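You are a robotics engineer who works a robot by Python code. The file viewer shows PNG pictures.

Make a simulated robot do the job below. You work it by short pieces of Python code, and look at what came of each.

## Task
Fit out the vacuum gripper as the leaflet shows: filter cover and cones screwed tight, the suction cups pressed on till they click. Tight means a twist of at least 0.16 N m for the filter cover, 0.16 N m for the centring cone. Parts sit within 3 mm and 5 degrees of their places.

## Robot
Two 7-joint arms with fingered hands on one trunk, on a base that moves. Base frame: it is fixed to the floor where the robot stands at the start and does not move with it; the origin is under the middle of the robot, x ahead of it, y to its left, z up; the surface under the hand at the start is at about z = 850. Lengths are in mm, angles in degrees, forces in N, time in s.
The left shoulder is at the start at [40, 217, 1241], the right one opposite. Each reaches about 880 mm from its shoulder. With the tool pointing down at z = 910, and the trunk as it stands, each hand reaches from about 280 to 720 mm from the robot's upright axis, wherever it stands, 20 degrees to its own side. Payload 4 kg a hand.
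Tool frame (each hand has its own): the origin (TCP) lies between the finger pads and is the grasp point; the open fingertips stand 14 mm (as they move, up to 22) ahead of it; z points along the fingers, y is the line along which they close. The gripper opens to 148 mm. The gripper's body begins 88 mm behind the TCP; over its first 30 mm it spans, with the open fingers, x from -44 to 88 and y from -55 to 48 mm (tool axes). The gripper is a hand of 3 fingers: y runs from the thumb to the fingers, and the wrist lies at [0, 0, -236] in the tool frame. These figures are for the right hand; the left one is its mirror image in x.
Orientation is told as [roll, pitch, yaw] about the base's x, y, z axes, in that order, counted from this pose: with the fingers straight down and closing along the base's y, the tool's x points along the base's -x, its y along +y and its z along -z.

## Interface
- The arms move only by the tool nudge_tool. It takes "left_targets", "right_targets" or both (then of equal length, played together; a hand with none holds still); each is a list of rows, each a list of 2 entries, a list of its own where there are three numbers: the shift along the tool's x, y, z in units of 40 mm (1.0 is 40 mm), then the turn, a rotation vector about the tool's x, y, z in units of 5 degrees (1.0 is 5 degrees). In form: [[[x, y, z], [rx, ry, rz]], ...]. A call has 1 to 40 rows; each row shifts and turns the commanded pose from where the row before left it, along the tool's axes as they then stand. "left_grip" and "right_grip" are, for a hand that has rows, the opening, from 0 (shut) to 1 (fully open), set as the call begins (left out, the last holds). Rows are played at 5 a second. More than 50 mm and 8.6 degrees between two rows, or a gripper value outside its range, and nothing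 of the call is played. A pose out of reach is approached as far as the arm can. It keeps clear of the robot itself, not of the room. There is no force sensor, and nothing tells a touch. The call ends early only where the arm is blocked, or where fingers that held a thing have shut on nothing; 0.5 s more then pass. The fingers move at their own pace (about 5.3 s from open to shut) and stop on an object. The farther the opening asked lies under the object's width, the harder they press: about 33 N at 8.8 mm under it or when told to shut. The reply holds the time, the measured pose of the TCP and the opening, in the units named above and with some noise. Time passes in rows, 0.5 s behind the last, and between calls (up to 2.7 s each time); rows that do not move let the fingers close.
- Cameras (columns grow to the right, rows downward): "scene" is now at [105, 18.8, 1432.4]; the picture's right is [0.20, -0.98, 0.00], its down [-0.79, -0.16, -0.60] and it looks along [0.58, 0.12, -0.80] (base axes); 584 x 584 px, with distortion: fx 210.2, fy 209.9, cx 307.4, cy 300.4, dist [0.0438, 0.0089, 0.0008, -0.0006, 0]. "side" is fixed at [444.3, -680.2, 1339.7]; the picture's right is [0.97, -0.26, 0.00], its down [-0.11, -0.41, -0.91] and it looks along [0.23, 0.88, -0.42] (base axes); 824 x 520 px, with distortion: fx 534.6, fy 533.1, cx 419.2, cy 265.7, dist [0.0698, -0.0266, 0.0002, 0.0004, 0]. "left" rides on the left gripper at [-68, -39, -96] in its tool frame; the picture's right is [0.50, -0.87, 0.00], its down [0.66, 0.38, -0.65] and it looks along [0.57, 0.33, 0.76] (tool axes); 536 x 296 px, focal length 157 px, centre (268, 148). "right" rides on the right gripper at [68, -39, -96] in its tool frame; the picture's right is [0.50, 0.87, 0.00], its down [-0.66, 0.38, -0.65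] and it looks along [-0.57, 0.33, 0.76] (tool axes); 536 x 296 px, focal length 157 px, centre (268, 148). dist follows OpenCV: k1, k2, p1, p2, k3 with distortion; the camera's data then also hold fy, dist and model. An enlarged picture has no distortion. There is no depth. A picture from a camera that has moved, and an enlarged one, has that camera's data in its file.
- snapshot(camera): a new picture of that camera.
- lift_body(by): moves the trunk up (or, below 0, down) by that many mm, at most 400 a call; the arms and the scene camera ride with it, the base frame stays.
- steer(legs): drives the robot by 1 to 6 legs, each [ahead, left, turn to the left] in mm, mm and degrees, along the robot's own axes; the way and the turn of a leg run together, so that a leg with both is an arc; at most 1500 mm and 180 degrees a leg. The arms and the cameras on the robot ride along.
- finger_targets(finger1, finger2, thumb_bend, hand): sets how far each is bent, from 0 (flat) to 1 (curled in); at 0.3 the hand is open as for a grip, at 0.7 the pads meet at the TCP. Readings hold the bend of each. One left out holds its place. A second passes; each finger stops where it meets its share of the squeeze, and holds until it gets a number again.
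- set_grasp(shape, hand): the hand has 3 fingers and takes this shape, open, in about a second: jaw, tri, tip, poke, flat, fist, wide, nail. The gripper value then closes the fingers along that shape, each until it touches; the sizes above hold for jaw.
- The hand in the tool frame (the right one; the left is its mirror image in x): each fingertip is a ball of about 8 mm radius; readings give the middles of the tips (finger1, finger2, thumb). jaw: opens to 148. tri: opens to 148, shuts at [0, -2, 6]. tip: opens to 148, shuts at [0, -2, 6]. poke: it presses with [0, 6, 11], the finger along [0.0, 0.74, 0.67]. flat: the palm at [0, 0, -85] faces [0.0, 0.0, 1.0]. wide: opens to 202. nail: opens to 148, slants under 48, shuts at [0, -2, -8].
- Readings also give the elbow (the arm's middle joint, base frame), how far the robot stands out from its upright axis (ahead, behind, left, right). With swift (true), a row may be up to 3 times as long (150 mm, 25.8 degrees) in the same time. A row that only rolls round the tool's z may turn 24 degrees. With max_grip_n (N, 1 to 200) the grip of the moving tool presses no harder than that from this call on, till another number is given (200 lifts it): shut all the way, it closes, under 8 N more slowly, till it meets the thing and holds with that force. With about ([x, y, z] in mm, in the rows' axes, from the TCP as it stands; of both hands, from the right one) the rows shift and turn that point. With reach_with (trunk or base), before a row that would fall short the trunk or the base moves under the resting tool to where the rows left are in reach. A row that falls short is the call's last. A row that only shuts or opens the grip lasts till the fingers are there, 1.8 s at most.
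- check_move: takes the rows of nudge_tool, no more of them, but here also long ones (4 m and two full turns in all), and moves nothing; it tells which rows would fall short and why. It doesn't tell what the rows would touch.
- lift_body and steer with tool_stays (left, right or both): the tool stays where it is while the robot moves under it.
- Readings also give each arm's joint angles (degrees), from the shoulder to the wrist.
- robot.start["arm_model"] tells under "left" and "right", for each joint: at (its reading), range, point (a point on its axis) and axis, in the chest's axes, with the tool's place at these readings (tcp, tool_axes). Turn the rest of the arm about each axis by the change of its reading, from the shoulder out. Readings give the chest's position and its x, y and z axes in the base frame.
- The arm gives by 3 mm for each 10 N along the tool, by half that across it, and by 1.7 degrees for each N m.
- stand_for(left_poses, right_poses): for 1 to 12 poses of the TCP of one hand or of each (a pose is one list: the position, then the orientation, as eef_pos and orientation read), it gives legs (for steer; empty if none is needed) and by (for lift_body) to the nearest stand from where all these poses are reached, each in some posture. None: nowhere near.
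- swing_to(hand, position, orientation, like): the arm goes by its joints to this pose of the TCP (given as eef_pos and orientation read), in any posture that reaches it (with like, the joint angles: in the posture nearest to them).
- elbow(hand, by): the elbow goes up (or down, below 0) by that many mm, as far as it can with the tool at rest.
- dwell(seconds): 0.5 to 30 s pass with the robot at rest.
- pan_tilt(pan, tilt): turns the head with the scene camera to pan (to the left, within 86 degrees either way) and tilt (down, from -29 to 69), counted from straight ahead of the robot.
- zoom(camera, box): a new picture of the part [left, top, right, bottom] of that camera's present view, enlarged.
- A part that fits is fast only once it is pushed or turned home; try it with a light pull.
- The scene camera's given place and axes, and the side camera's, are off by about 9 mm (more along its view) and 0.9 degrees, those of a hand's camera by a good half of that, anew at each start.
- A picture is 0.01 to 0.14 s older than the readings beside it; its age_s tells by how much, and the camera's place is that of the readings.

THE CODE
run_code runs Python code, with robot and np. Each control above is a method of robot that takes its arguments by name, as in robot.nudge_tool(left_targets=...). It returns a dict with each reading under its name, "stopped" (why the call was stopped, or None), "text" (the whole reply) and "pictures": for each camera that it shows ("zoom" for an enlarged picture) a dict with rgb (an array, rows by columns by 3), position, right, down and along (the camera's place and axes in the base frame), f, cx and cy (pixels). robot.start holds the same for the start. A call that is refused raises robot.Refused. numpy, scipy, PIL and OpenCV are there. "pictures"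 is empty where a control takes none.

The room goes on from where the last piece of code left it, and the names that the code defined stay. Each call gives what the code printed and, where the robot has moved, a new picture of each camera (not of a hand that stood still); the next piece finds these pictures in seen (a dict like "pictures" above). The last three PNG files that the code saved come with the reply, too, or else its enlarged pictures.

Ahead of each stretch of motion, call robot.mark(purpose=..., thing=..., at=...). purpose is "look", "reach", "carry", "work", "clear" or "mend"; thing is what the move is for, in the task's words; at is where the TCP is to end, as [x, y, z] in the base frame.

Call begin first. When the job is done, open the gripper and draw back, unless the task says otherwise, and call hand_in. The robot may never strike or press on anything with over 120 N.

Request:
begin()

```text
The code runs in /workdir/runs/start0.
time: 0.0
left_eef_pos: [346.6, 386.5, 1191.2]
left_orientation: [-0.1, 0.0, -0.1]
left_gripper_width: 148.0
left_shape: jaw
left_bend: [0.3, 0.3, 0.3]
left_fingertips: [[-70.9, 40.8, 5.1], [70.5, 41.0, 5.6], [-0.6, -81.7, 5.9]]
left_joint angles: [-5.8, 126.0, 15.2, 117.2, -83.7, 96.2, -88.2]
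left_elbow: [88.9, 508.6, 1459.0]
right_eef_pos: [382.5, -12.0, 1176.4]
right_orientation: [0.0, 0.1, 0.0]
right_gripper_width: 148.1
right_shape: jaw
right_bend: [0.3, 0.3, 0.3]
right_fingertips: [[70.8, 41.7, 5.5], [-70.5, 41.1, 5.2], [0.3, -81.7, 6.0]]
right_joint angles: [112.5, 16.4, -84.0, 108.4, -104.3, 115.8, 145.5]
right_elbow: [371.1, -290.6, 1381.2]
trunk travel left (down, up): [-411.0, 94.0]
robot x, y, heading: [1.9, 1.5, -0.2]
stands out: [465.0, 276.0, 591.0, 346.0]
chest position: [3.8, 2.3, 1239.1]
chest axes: [[1.0, 0.0, -0.0036], [0.0, 1.0, -0.0015], [0.0036, 0.0015, 1.0]]
head pan, tilt: [11.8, 53.2]
at 0 s; pictures: scene, right, left, side
```

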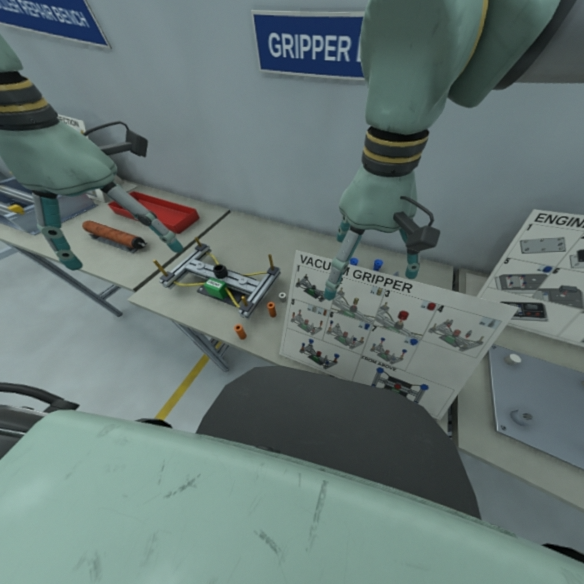

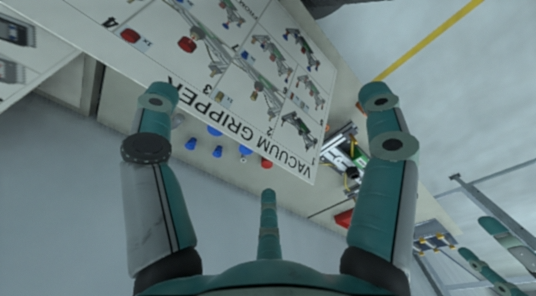

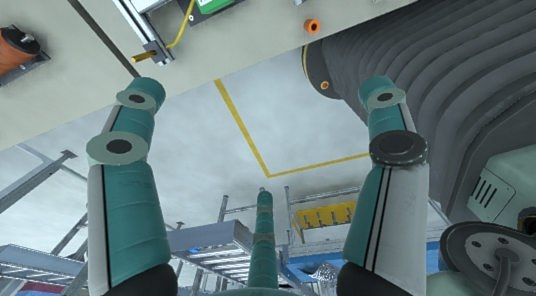

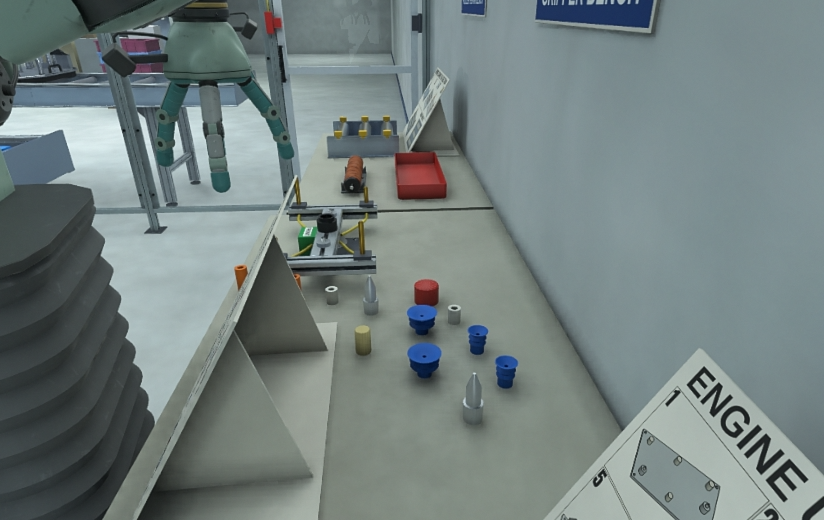

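```python
r=robot.zoom(camera="scene", box=[270,235,520,430])
print(r.keys()); print({k:(v if k!='rgb' else v.shape) for k,v in r['pictures']['zoom'].items()})
print(robot.start.keys())
print(robot.start['arm_model'])
```

```text
dict_keys(['stopped', 'text', '2.43 times; it has an f, cx and cy of its own', 'pictures'])
{'position': array([ 105. ,   18.8, 1432.4]), 'right': array([ 2.041e-01, -9.789e-01,  7.000e-04]), 'down': array([-0.7863, -0.1644, -0.5955]), 'along': array([ 0.5831,  0.121 , -0.8033]), 'f': 511.2, 'cx': 90.5, 'cy': 216.5, 'age_s': 0.043, 'rgb': (584, 584, 3)}
dict_keys(['stopped', 'text', 'time', 'left_eef_pos', 'left_orientation', 'left_gripper_width', 'left_shape', 'left_bend', 'left_fingertips', 'left_joint angles', 'left_elbow', 'right_eef_pos', 'right_orientation', 'right_gripper_width', 'right_shape', 'right_bend', 'right_fingertips', 'right_joint angles', 'right_elbow', 'trunk travel left (down, up)', 'robot x, y, heading', 'stands out', 'chest position', 'chest axes', 'head pan, tilt', 'pictures', 'arm_model'])
{'left': {'at': [-5.76, 126.01, 15.19, 117.16, -83.71, 96.2, -88.2], 'range': [[-66.0, 170.0], [-23.0, 147.0], [-147.0, 147.0], [2.0, 144.0], [-164.0, 164.0], [-164.0, 164.0], [-172.0, 172.0]], 'point': [[35.6, 144.5, 1.2], [35.6, 214.7, 1.3], [41.8, 303.2, 65.5], [85.8, 505.2, 218.9], [176.1, 479.7, 221.7], [336.1, 384.1, 190.9], [336.5, 384.1, 135.9]], 'axis': [[0.0, -1.0, -0.0015], [0.9953, 0.0002, -0.0968], [-0.0569, -0.8081, -0.5863], [0.1852, 0.5685, -0.8015], [-0.8469, 0.5061, 0.1633], [0.023, 0.8653, 0.5008], [-0.0072, -0.0005, 1.0]], 'slides': [False, False, False, False, False, False, False], 'tcp': [337.8, 384.2, -44.8], 'tool_axes': [[-1.0, -0.0007, -0.0072], [-0.0007, 1.0, 0.0005], [0.0072, 0.0005, -1.0]]}, 'right': {'at':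 [112.47, 16.45, -84.03, 108.4, -104.26, 115.84, 145.47], 'range': [[-66.0, 170.0], [-23.0, 147.0], [-147.0, 147.0], [2.0, 144.0], [-164.0, 164.0], [-164.0, 164.0], [-172.0, 172.0]], 'point': [[35.6, -148.3, 0.7], [35.6, -218.4, 0.6], [132.5, -249.5, 41.1], [365.4, -293.4, 141.7], [386.4, -204.0, 161.2], [373.0, -16.2, 176.1], [373.3, -16.1, 121.1]], 'axis': [[0.0, -1.0, -0.0015], [0.3854, 0.0014, -0.9227], [0.885, -0.2837, 0.3692], [-0.4105, -0.1012, 0.9062], [-0.0709, 0.9944, 0.0789], [-0.7109, 0.4922, -0.5024], [0.0049, 0.0026, -1.0]], 'slides': [False, False, False, False, False, False, False], 'tcp': [374.2, -15.6, -59.6], 'tool_axes': [[-1.0, 0.0001, -0.0049], [0.0001, 1.0, 0.0026], [0.0049, 0.0026, -1.0]]}}
at 0 s; pictures: 002_zoom.png
```

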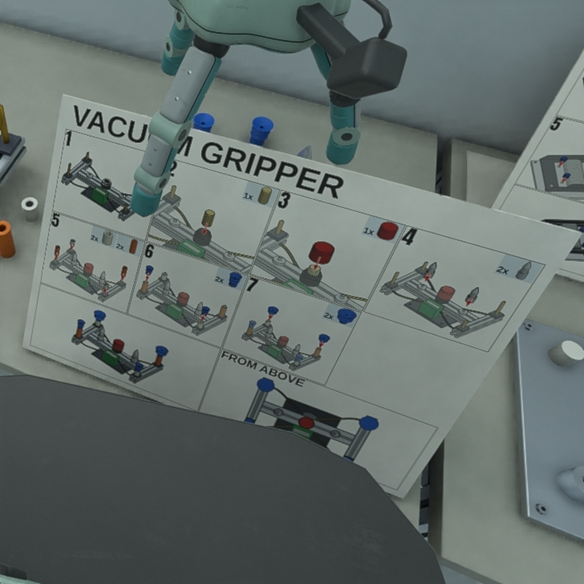

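```python
from PIL import Image
import cv2
def Z(cam, box, name=None, scale=1.0):
    r=robot.zoom(camera=cam, box=box); p=r['pictures']['zoom']
    if name:
        im=Image.fromarray(p['rgb'].astype(np.uint8))
        if scale!=1: im=im.resize((int(im.width*scale),int(im.height*scale)),Image.LANCZOS)
        im.save(name+'.png')
    return p
Z('scene',[285,262,385,362],'a',1.7)
Z('scene',[365,280,485,380],'b',1.7)
Z('scene',[345,330,445,420],'c',1.7)
```

```text
at 0 s; pictures: a.png, b.png, c.png
```

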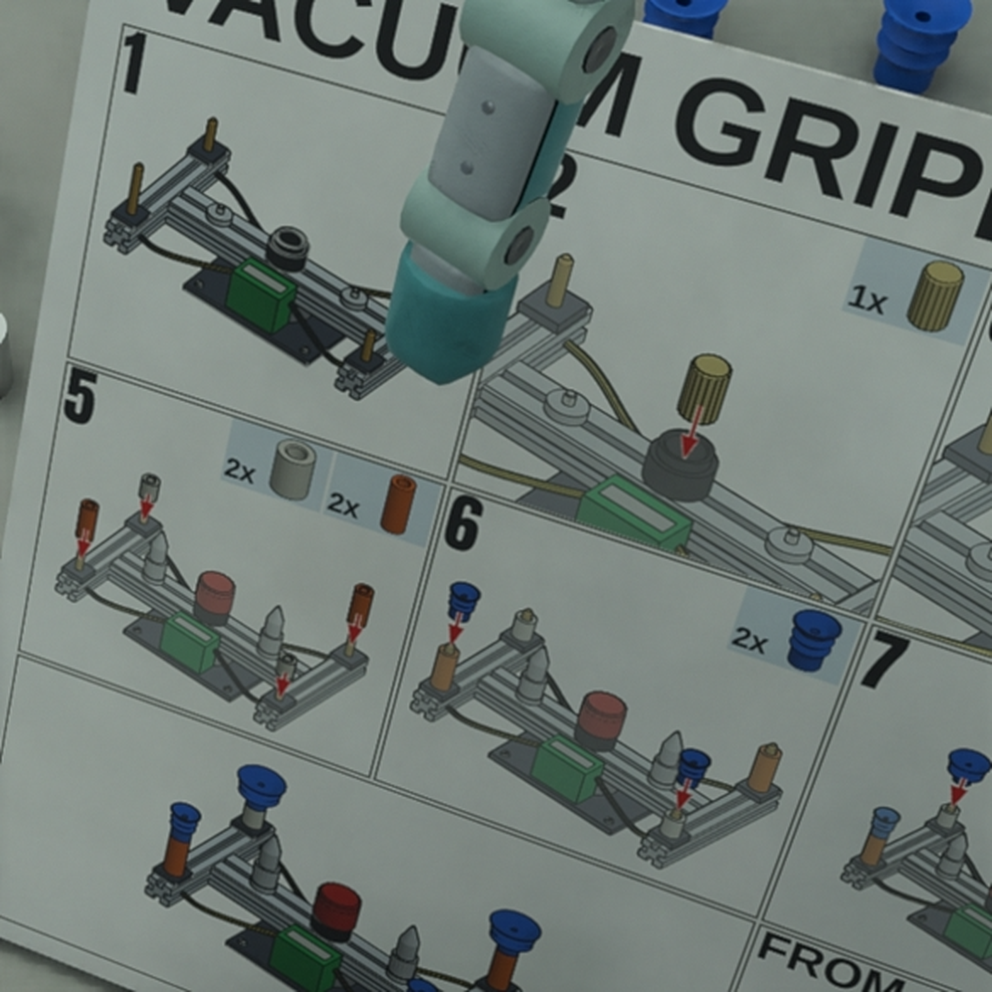

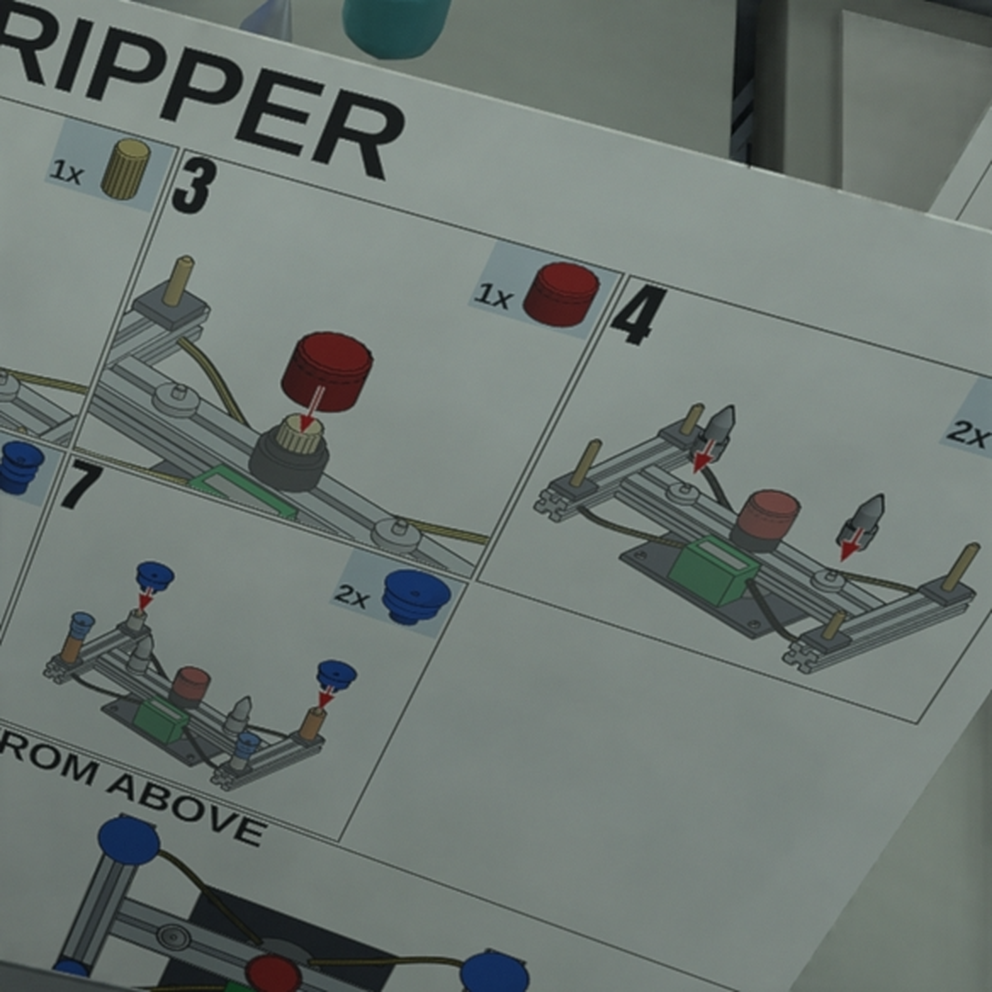

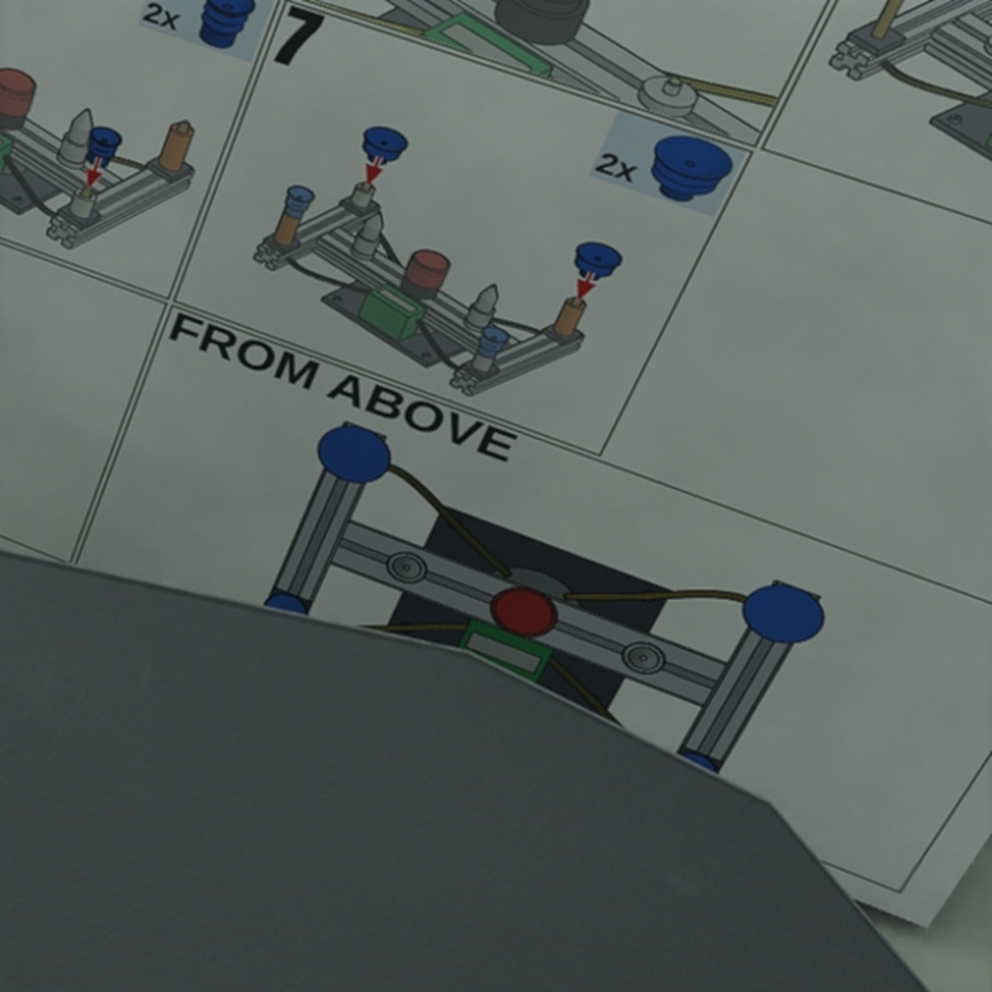

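```python
S1=Z('scene',[145,215,295,355],'a',1.7)
D1=Z('side',[220,160,400,320],'b',1.5)
D2=Z('side',[310,260,540,435],'c',1.5)
for p in (S1,D1,D2): print({k:(v if k!='rgb' else v.shape) for k,v in p.items()})
```

```text
{'position': array([ 105. ,   18.8, 1432.4]), 'right': array([ 2.041e-01, -9.789e-01,  7.000e-04]), 'down': array([-0.7863, -0.1644, -0.5955]), 'along': array([ 0.5831,  0.121 , -0.8033]), 'f': 843.3, 'cx': 633.1, 'cy': 353.0, 'age_s': 0.043, 'rgb': (584, 584, 3)}
{'position': array([ 444.3, -680.2, 1339.7]), 'right': array([ 0.966 , -0.2587,  0.    ]), 'down': array([-0.1089, -0.4065, -0.9071]), 'along': array([ 0.2347,  0.8763, -0.4208]), 'f': 1727.6, 'cx': 761.9, 'cy': 341.5, 'age_s': 0.016, 'rgb': (517, 824, 3)}
{'position': array([ 444.3, -680.2, 1339.7]), 'right': array([ 0.966 , -0.2587,  0.    ]), 'down': array([-0.1089, -0.4065, -0.9071]), 'along': array([ 0.2347,  0.8763, -0.4208]), 'f': 1586.9, 'cx': 395.0, 'cy': 16.8, 'age_s': 0.016, 'rgb': (517, 824, 3)}
at 0 s; pictures: a.png, b.png, c.png
```

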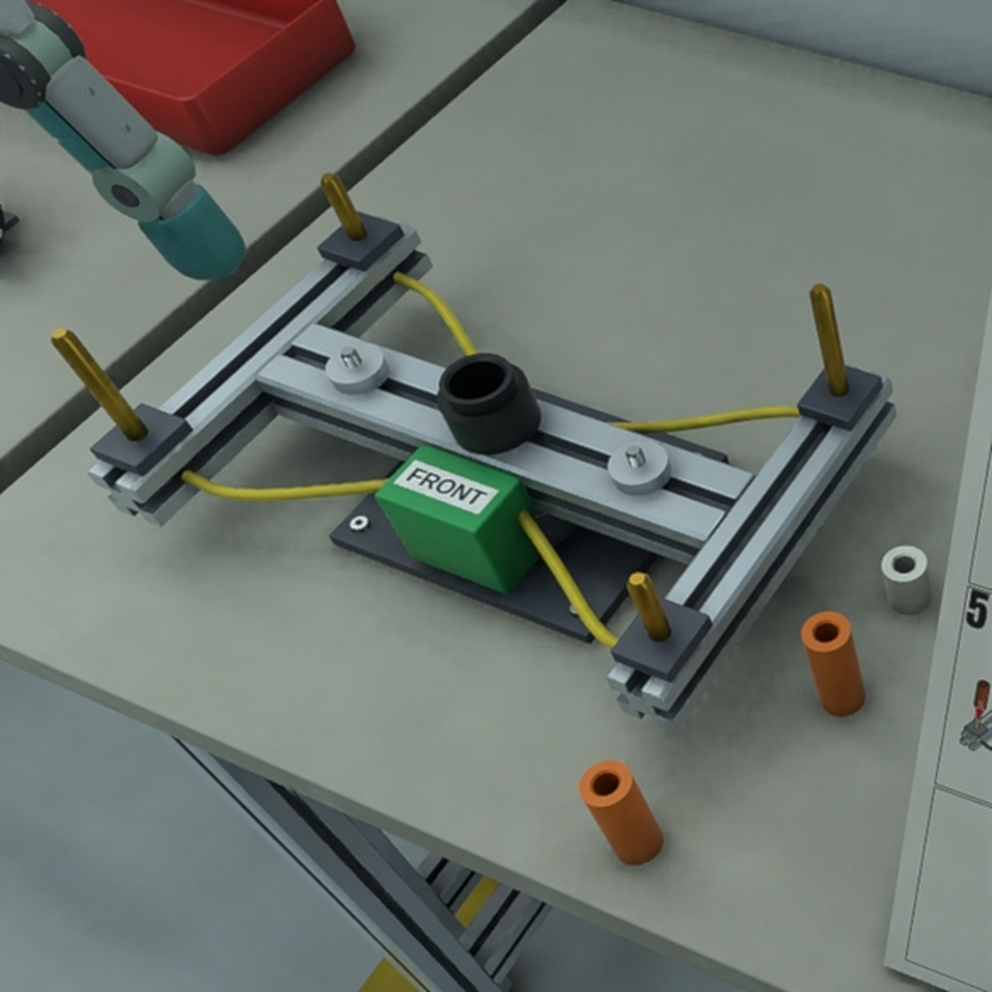

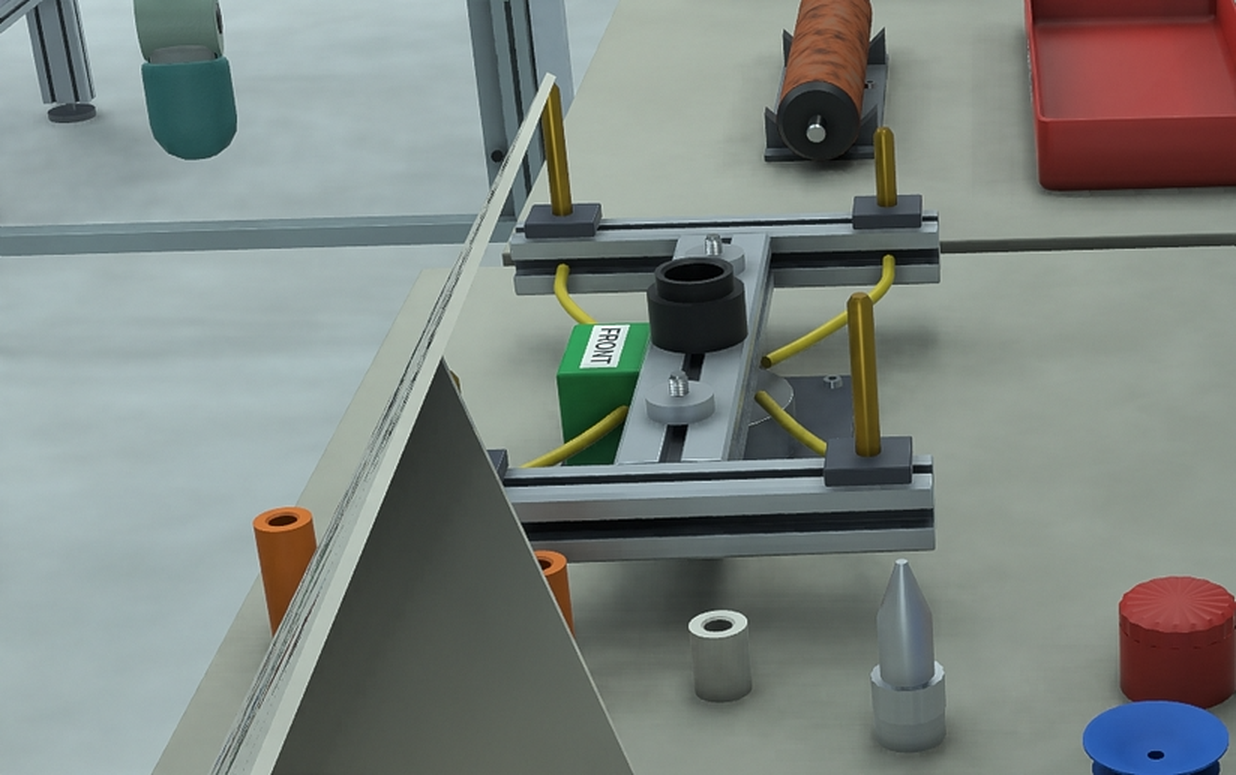

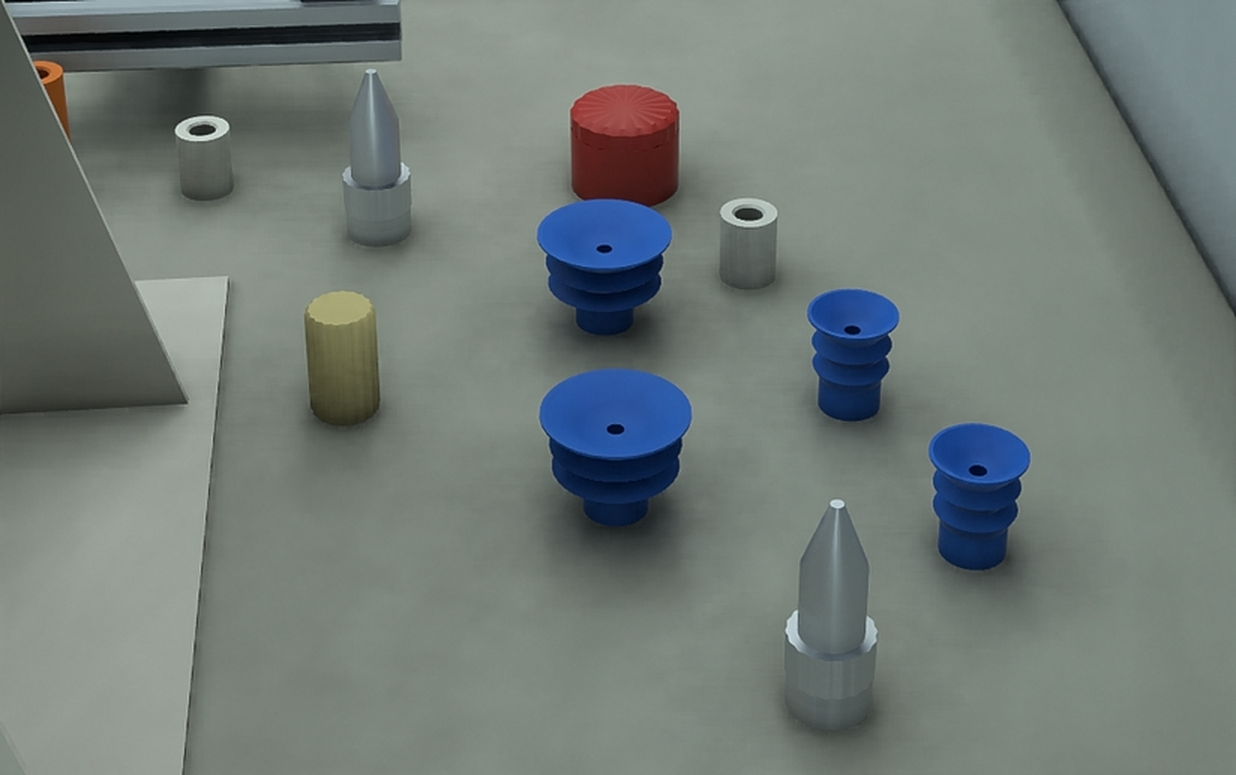

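```python
R1=Z('right',[170,105,290,180],'a',2)
R2=Z('right',[300,100,400,200],'b',2)
L1=Z('left',[110,0,340,80],'c',2)
for p in (R1,R2,L1): print({k:(v if k!='rgb' else v.shape) for k,v in p.items()})
def ray(p,u,v):
    d=p['right']*(u-p['cx'])/p['f']+p['down']*(v-p['cy'])/p['f']+p['along']
    return np.array(p['position'],float),d/np.linalg.norm(d)
def atz(p,u,v,z):
    o,d=ray(p,u,v); return o+d*(z-o[2])/d[2]
def tri(rays):
    A=np.zeros((3,3));b=np.zeros(3)
    for o,d in rays:
        M=np.eye(3)-np.outer(d,d);A+=M;b+=M@o
    x=np.linalg.solve(A,b)
    return x,[round(float(np.linalg.norm(np.cross(x-o,d))),1) for o,d in rays]
np.set_printoptions(precision=1,suppress=True)
for n,a,b in [('FL',(60,333),(552,85)),('BL',(330,178),(883,130)),('BR',(820,289),(860,296)),('hous',(478,378),(694,270)),('stR',(634,450),(679,376)),('stL',(348,351),(713,238)),('w1',(905,563),(718,624)),('o1',(606,782),(283,519)),('o2',(826,631),(541,563))]:
    print(n,*tri([ray(S1,a[0]/1.7,a[1]/1.7),ray(D1,b[0]/1.5,b[1]/1.5)]))
for n,b in [('w1',(206,185)),('c1',(379,229)),('cover',(625,182)),('w2',(747,274)),('B1',(604,320)),('B2',(615,507)),('s1',(848,403)),('s2',(972,549)),('c2',(828,700)),('filt',(345,404))]:
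    print(n,atz(D2,b[0]/1.5,b[1]/1.5,850))
```

```text
{'position': array([ 314.8,  -50.9, 1272.1]), 'right': array([-0.5003,  0.8659,  0.002 ]), 'down': array([0.6561, 0.3776, 0.6534]), 'along': array([ 0.5651,  0.3283, -0.7569]), 'f': 618.9, 'cx': 418.0, 'cy': 169.7, 'age_s': 0.036, 'rgb': (296, 536, 3)}
{'position': array([ 314.8,  -50.9, 1272.1]), 'right': array([-0.5003,  0.8659,  0.002 ]), 'down': array([0.6561, 0.3776, 0.6534]), 'along': array([ 0.5651,  0.3283, -0.7569]), 'f': 464.1, 'cx': 25.3, 'cy': 142.1, 'age_s': 0.036, 'rgb': (296, 536, 3)}
{'position': array([ 413.5,  348.8, 1287.2]), 'right': array([-0.5005, -0.8658,  0.0015]), 'down': array([-0.6544,  0.3794,  0.6541]), 'along': array([-0.5669,  0.3264, -0.7564]), 'f': 365.4, 'cx': 368.2, 'cy': 344.9, 'age_s': 0.036, 'rgb': (296, 536, 3)}
FL [479.7 555.2 999.5] [7.3, 7.3]
BL [632.2 521.1 974.9] [7.7, 7.7]
BR [575.8 235.9 997.9] [6.0, 6.0]
hous [526.9 394.1 958. ] [6.7, 6.7]
stR [511.3 314.  942. ] [6.1, 6.1]
stL [543.4 475.9 944. ] [6.7, 6.7]
w1 [509.  187.5 892.4] [6.0, 6.0]
o1 [354.6 268.4 918.3] [5.8, 5.8]
o2 [447.2 203.9 917.4] [6.5, 6.5]
w1 [516.  225.6 850. ]
c1 [580.6 169.3 850. ]
cover [689.6 181.9 850. ]
w2 [715.9  95.8 850. ]
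B1 [651.8  77.3 850. ]
B2 [624.  -38.8 850. ]
s1 [722.7  -0.4 850. ]
s2 [732.2 -91.7 850. ]
c2 [ 660.6 -149.   850. ]
filt [545.6  46.4 850. ]
at 0 s; pictures: a.png, b.png, c.png
```

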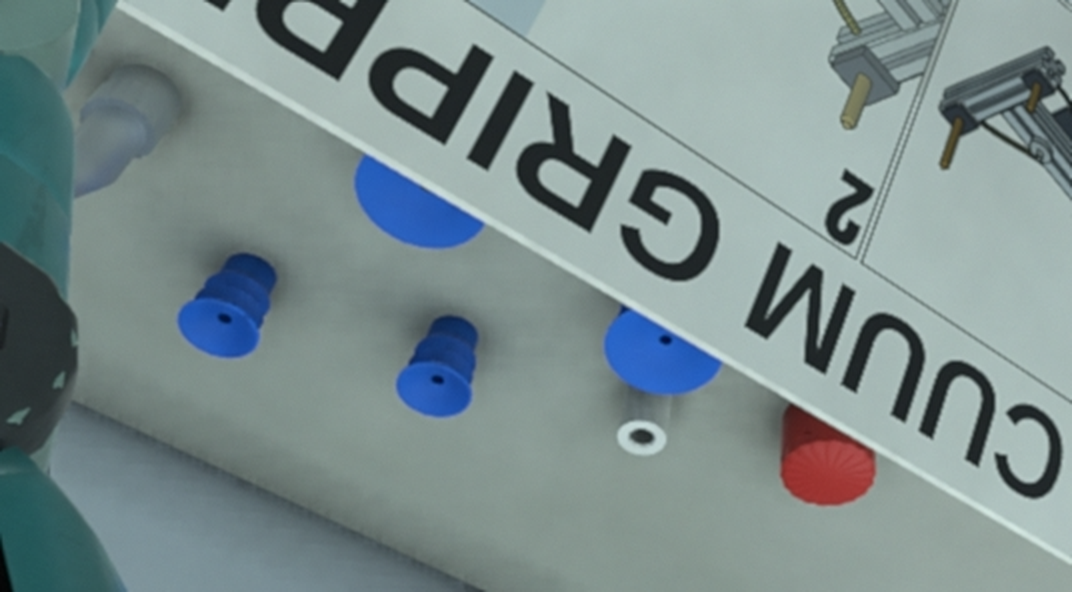

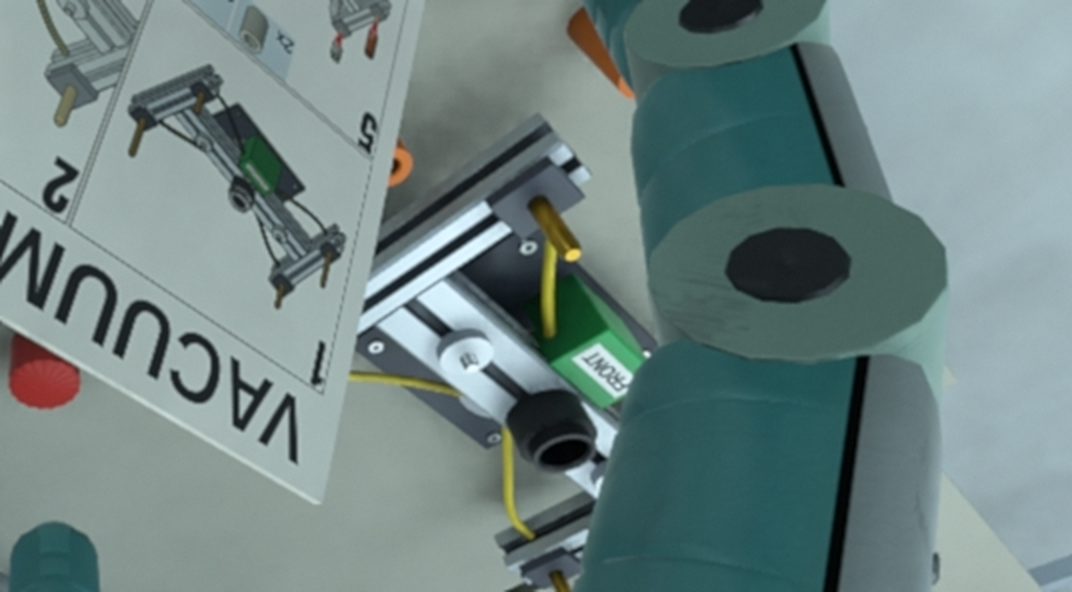

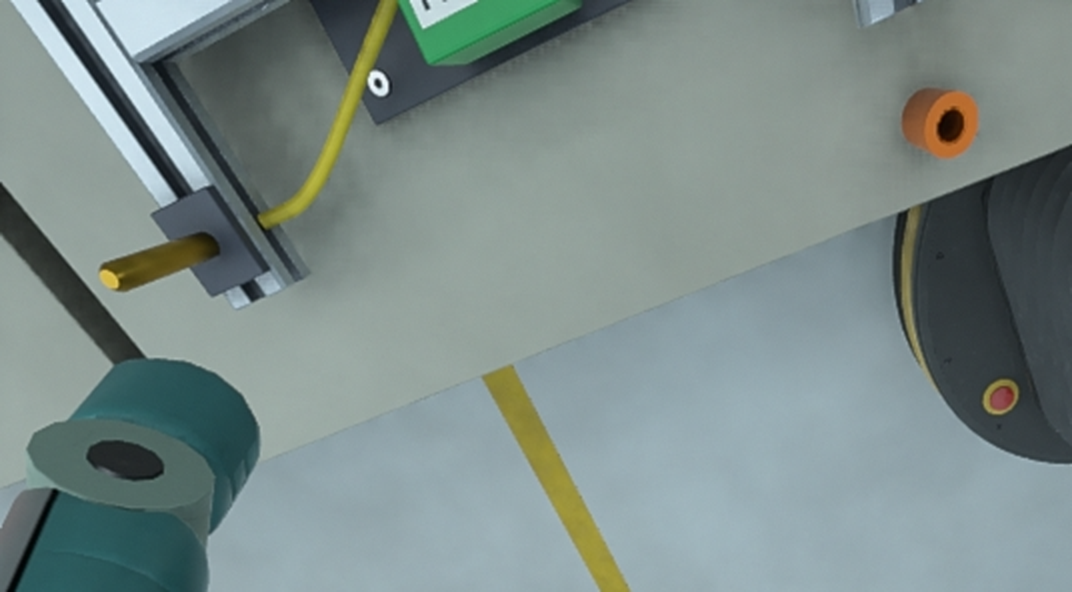

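```python
S0=Z('scene',[110,200,530,560],'a',1.7)
D0=Z('side',[0,150,420,520],'b',1.5)
L0=Z('left',[200,0,536,296],'c',2)
for p in (S0,D0,L0): print({k:(v if k!='rgb' else v.shape) for k,v in p.items()})
print(robot.stand_for(left_poses=[[[720,-110,890],[0,0,0]],[[650,-170,890],[0,0,0]],[[632,521,1000],[0,0,0]],[[355,268,900],[0,0,0]],[[480,555,1030],[0,0,0]]]))
```

```text
{'position': array([ 105. ,   18.8, 1432.4]), 'right': array([ 0.2, -1. ,  0. ]), 'down': array([-0.8, -0.2, -0.6]), 'along': array([ 0.6,  0.1, -0.8]), 'f': 308.4, 'cx': 275.5, 'cy': 187.7, 'age_s': 0.043, 'rgb': (584, 584, 3)}
{'position': array([ 444.3, -680.2, 1339.7]), 'right': array([ 1. , -0.3,  0. ]), 'down': array([-0.1, -0.4, -0.9]), 'along': array([ 0.2,  0.9, -0.4]), 'f': 753.6, 'cx': 593.1, 'cy': 162.9, 'age_s': 0.016, 'rgb': (517, 824, 3)}
{'position': array([ 413.5,  348.8, 1287.2]), 'right': array([-0.5, -0.9,  0. ]), 'down': array([-0.7,  0.4,  0.7]), 'along': array([-0.6,  0.3, -0.8]), 'f': 156.8, 'cx': 268.0, 'cy': 148.0, 'age_s': 0.036, 'rgb': (296, 536, 3)}
Traceback (most recent call last):
  File "code5", line 5, in <module>
    print(robot.stand_for(left_poses=[[[720,-110,890],[0,0,0]],[[650,-170,890],[0,0,0]],[[632,521,1000],[0,0,0]],[[355,268,900],[0,0,0]],[[480,555,1030],[0,0,0]]]))
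          ~~~~~~~~~~~~~~~^^^^^^^^^^^^^^^^^^^^^^^^^^^^^^^^^^^^^^^^^^^^^^^^^^^^^^^^^^^^^^^^^^^^^^^^^^^^^^^^^^^^^^^^^^^^^^^^^^^^^^^^^^^^^^^^^^^^^^^^^^^^^^^^^^^^^^^^^^
Refused: a pose must be a list of 6 entries
at 0 s; pictures: a.png, b.png, c.png
```

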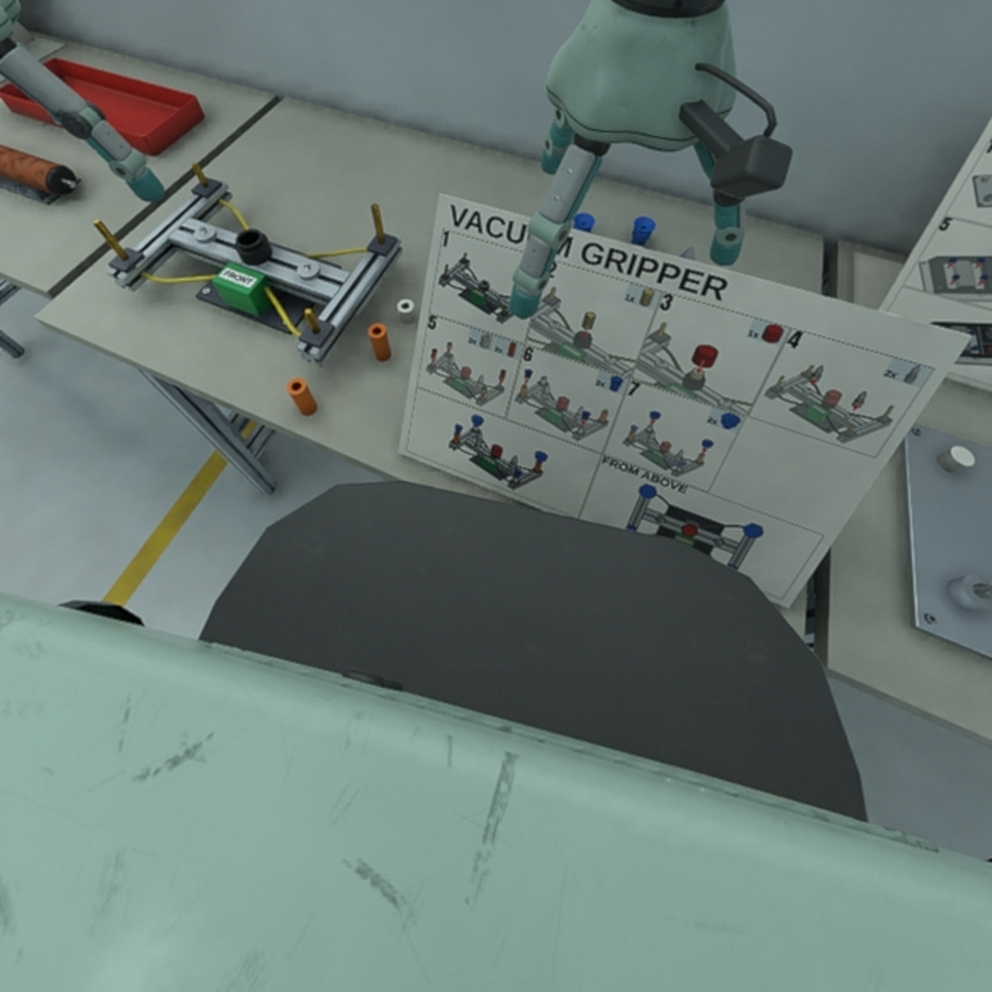

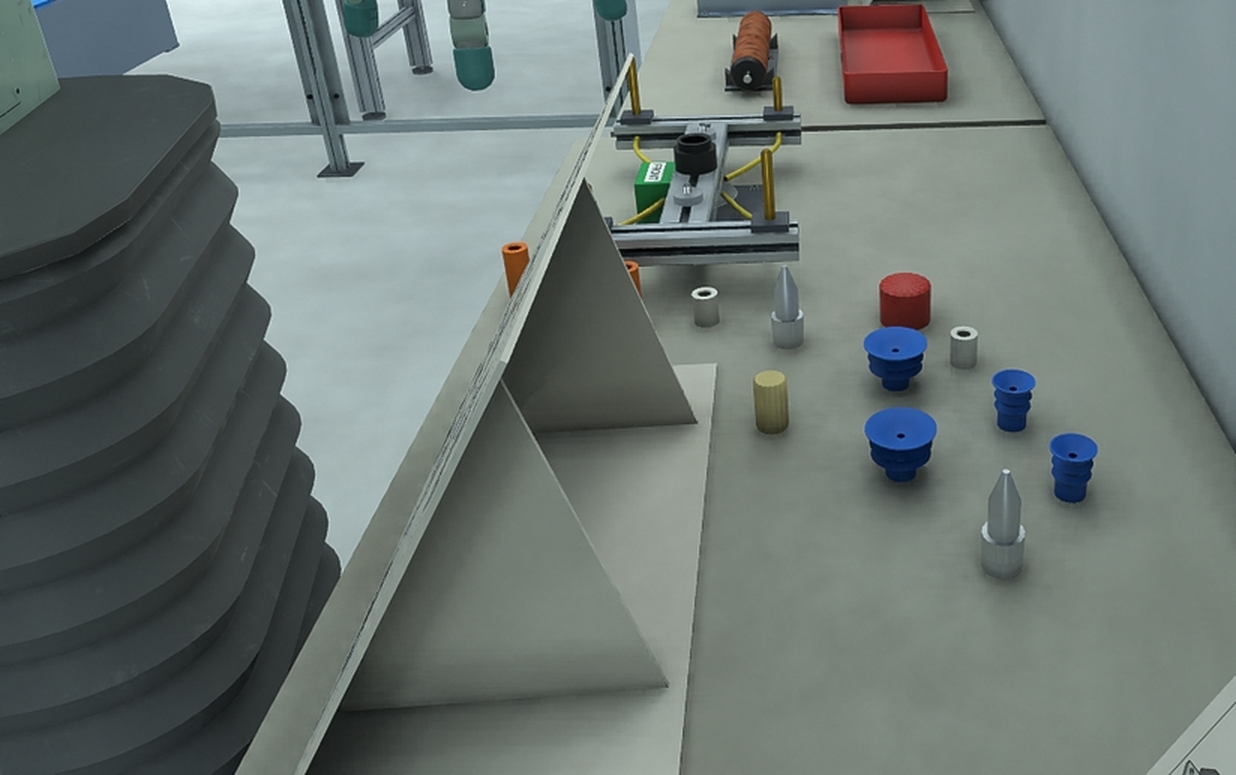

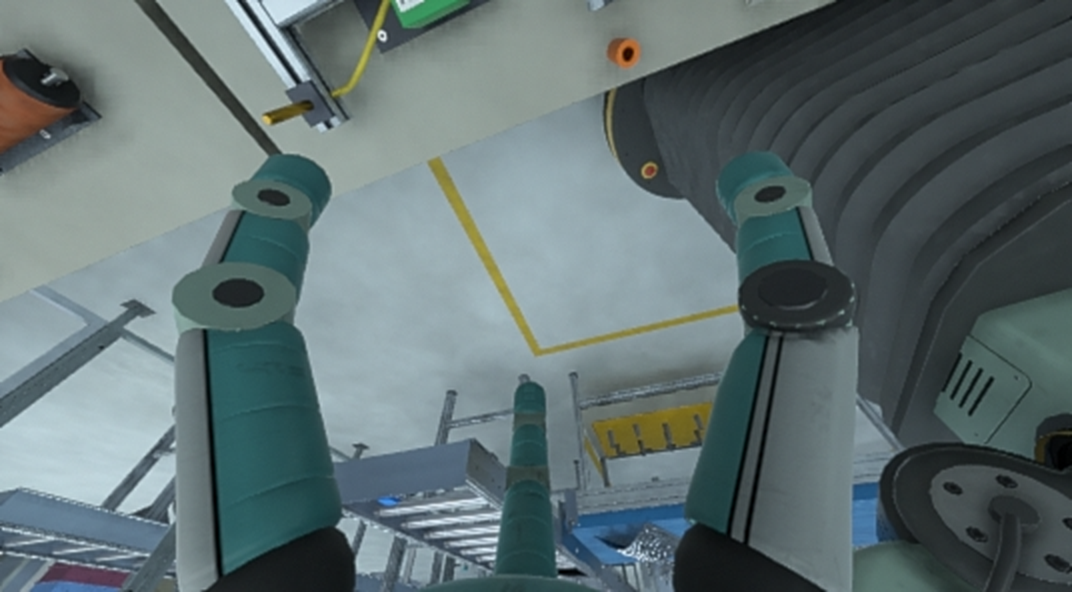

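```python
print('leaf TL',*tri([ray(S0,440/1.7,194/1.7),ray(D0,631/1.5,54/1.5),ray(R2,160,251)]))
print('leaf TR',*tri([ray(S0,975/1.7,335/1.7),ray(D0,505/1.5,361/1.5)]))
for n,a in [('edge',(36,318)),('edge',(415,483)),('edge',(830,672)),('leafBL',(399,452)),('leafBR',(790,607)),('back',(283,97)),('back',(823,237))]:
    print(n,atz(S0,a[0]/1.7,a[1]/1.7,860))
print('bell',*tri([ray(S0,337/1.7,484/1.7),ray(D0,211/1.5,85/1.5)]))
print('bell',*tri([ray(S0,750/1.7,578/1.7),ray(D0,78/1.5,228/1.5)]))
for a in [(200,638),(216,599),(269,528),(337,484),(411,482),(549,514),(682,544),(750,578),(810,648),(858,772),(866,820)]:
    print(atz(S0,a[0]/1.7,a[1]/1.7,1140))
print('leg foot',atz(S0,268/1.7,490/1.7,0),atz(S0,145/1.7,370/1.7,800))
for a in [(604,110),(612,160),(640,190),(680,198)]: print('base',atz(L0,a[0]/2,a[1]/2,250))
P=[[720,-110,890],[650,-170,890],[632,521,1000],[355,268,900],[480,555,1030],[535,20,890]]
print(robot.stand_for(left_poses=[p+[0,0,0] for p in P]))
print(robot.stand_for(right_poses=[p+[0,0,0] for p in P]))
for p in P: print(p,robot.stand_for(left_poses=[p+[0,0,0]])['text'],robot.stand_for(right_poses=[p+[0,0,0]])['text'])
```

```text
leaf TL [ 465.5  120.7 1120.8] [1.9, 6.6, 4.9]
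leaf TR [ 396.4 -295.3 1122.3] [4.5, 4.5]
edge [402. 681. 860.]
edge [288.1 116.7 860. ]
edge [ 197.5 -297.4  860. ]
leafBL [319. 144. 860.]
leafBR [ 245.1 -269.9  860. ]
back [981.4 576.1 860. ]
back [ 786.1 -397.   860. ]
bell [ 198.   119.1 1122.7] [4.2, 4.2]
bell [ 196.3 -116.  1123. ] [5.9, 5.9]
[ 105.1  149.7 1140. ]
[ 122.   150.3 1140. ]
[ 159.  139. 1140.]
[ 189.   111.6 1140. ]
[ 198.6   71.2 1140. ]
[ 196.9   -7.1 1140. ]
[ 195.9  -77.5 1140. ]
[ 186.1 -110.8 1140. ]
[ 160.4 -135.3 1140. ]
[ 117.3 -147.4 1140. ]
[ 102.2 -147.2 1140. ]
leg foot [462.2 652.6   0. ] [384.6 539.1 800. ]
base [153.  270.5 250. ]
base [ 10.1 301.  250. ]
base [-129.7  254.3  250. ]
base [-226.3  143.8  250. ]
{'stopped': None, 'text': 'legs: None\nby: None', 'legs': None, 'by': None, 'pictures': {}}
{'stopped': None, 'text': 'legs: None\nby: None', 'legs': None, 'by': None, 'pictures': {}}
[720, -110, 890] legs: [[0.0, -75.0, 0.0], [0.0, 0.0, -60.0]]
by: -100.0 legs: [[75.0, 75.0, 0.0], [0.0, 0.0, 30.0]]
by: -200.0
[650, -170, 890] legs: [[0.0, 0.0, -60.0]]
by: -100.0 legs: [[0.0, 0.0, 30.0]]
by: -100.0
[632, 521, 1000] legs: [[75.0, 300.0, 0.0]]
by: 0.0 legs: [[75.0, 525.0, 0.0], [0.0, 0.0, 15.0]]
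by: 0.0
[355, 268, 900] legs: []
by: 0.0 legs: [[0.0, 75.0, 0.0]]
by: -100.0
[480, 555, 1030] legs: [[0.0, 75.0, 0.0]]
by: 0.0 legs: [[75.0, 450.0, 0.0]]
by: 0.0
[535, 20, 890] legs: [[0.0, 0.0, -15.0]]
by: 0.0 legs: [[0.0, 0.0, 15.0]]
by: 0.0
at 0 s; pictures: scene, side
```

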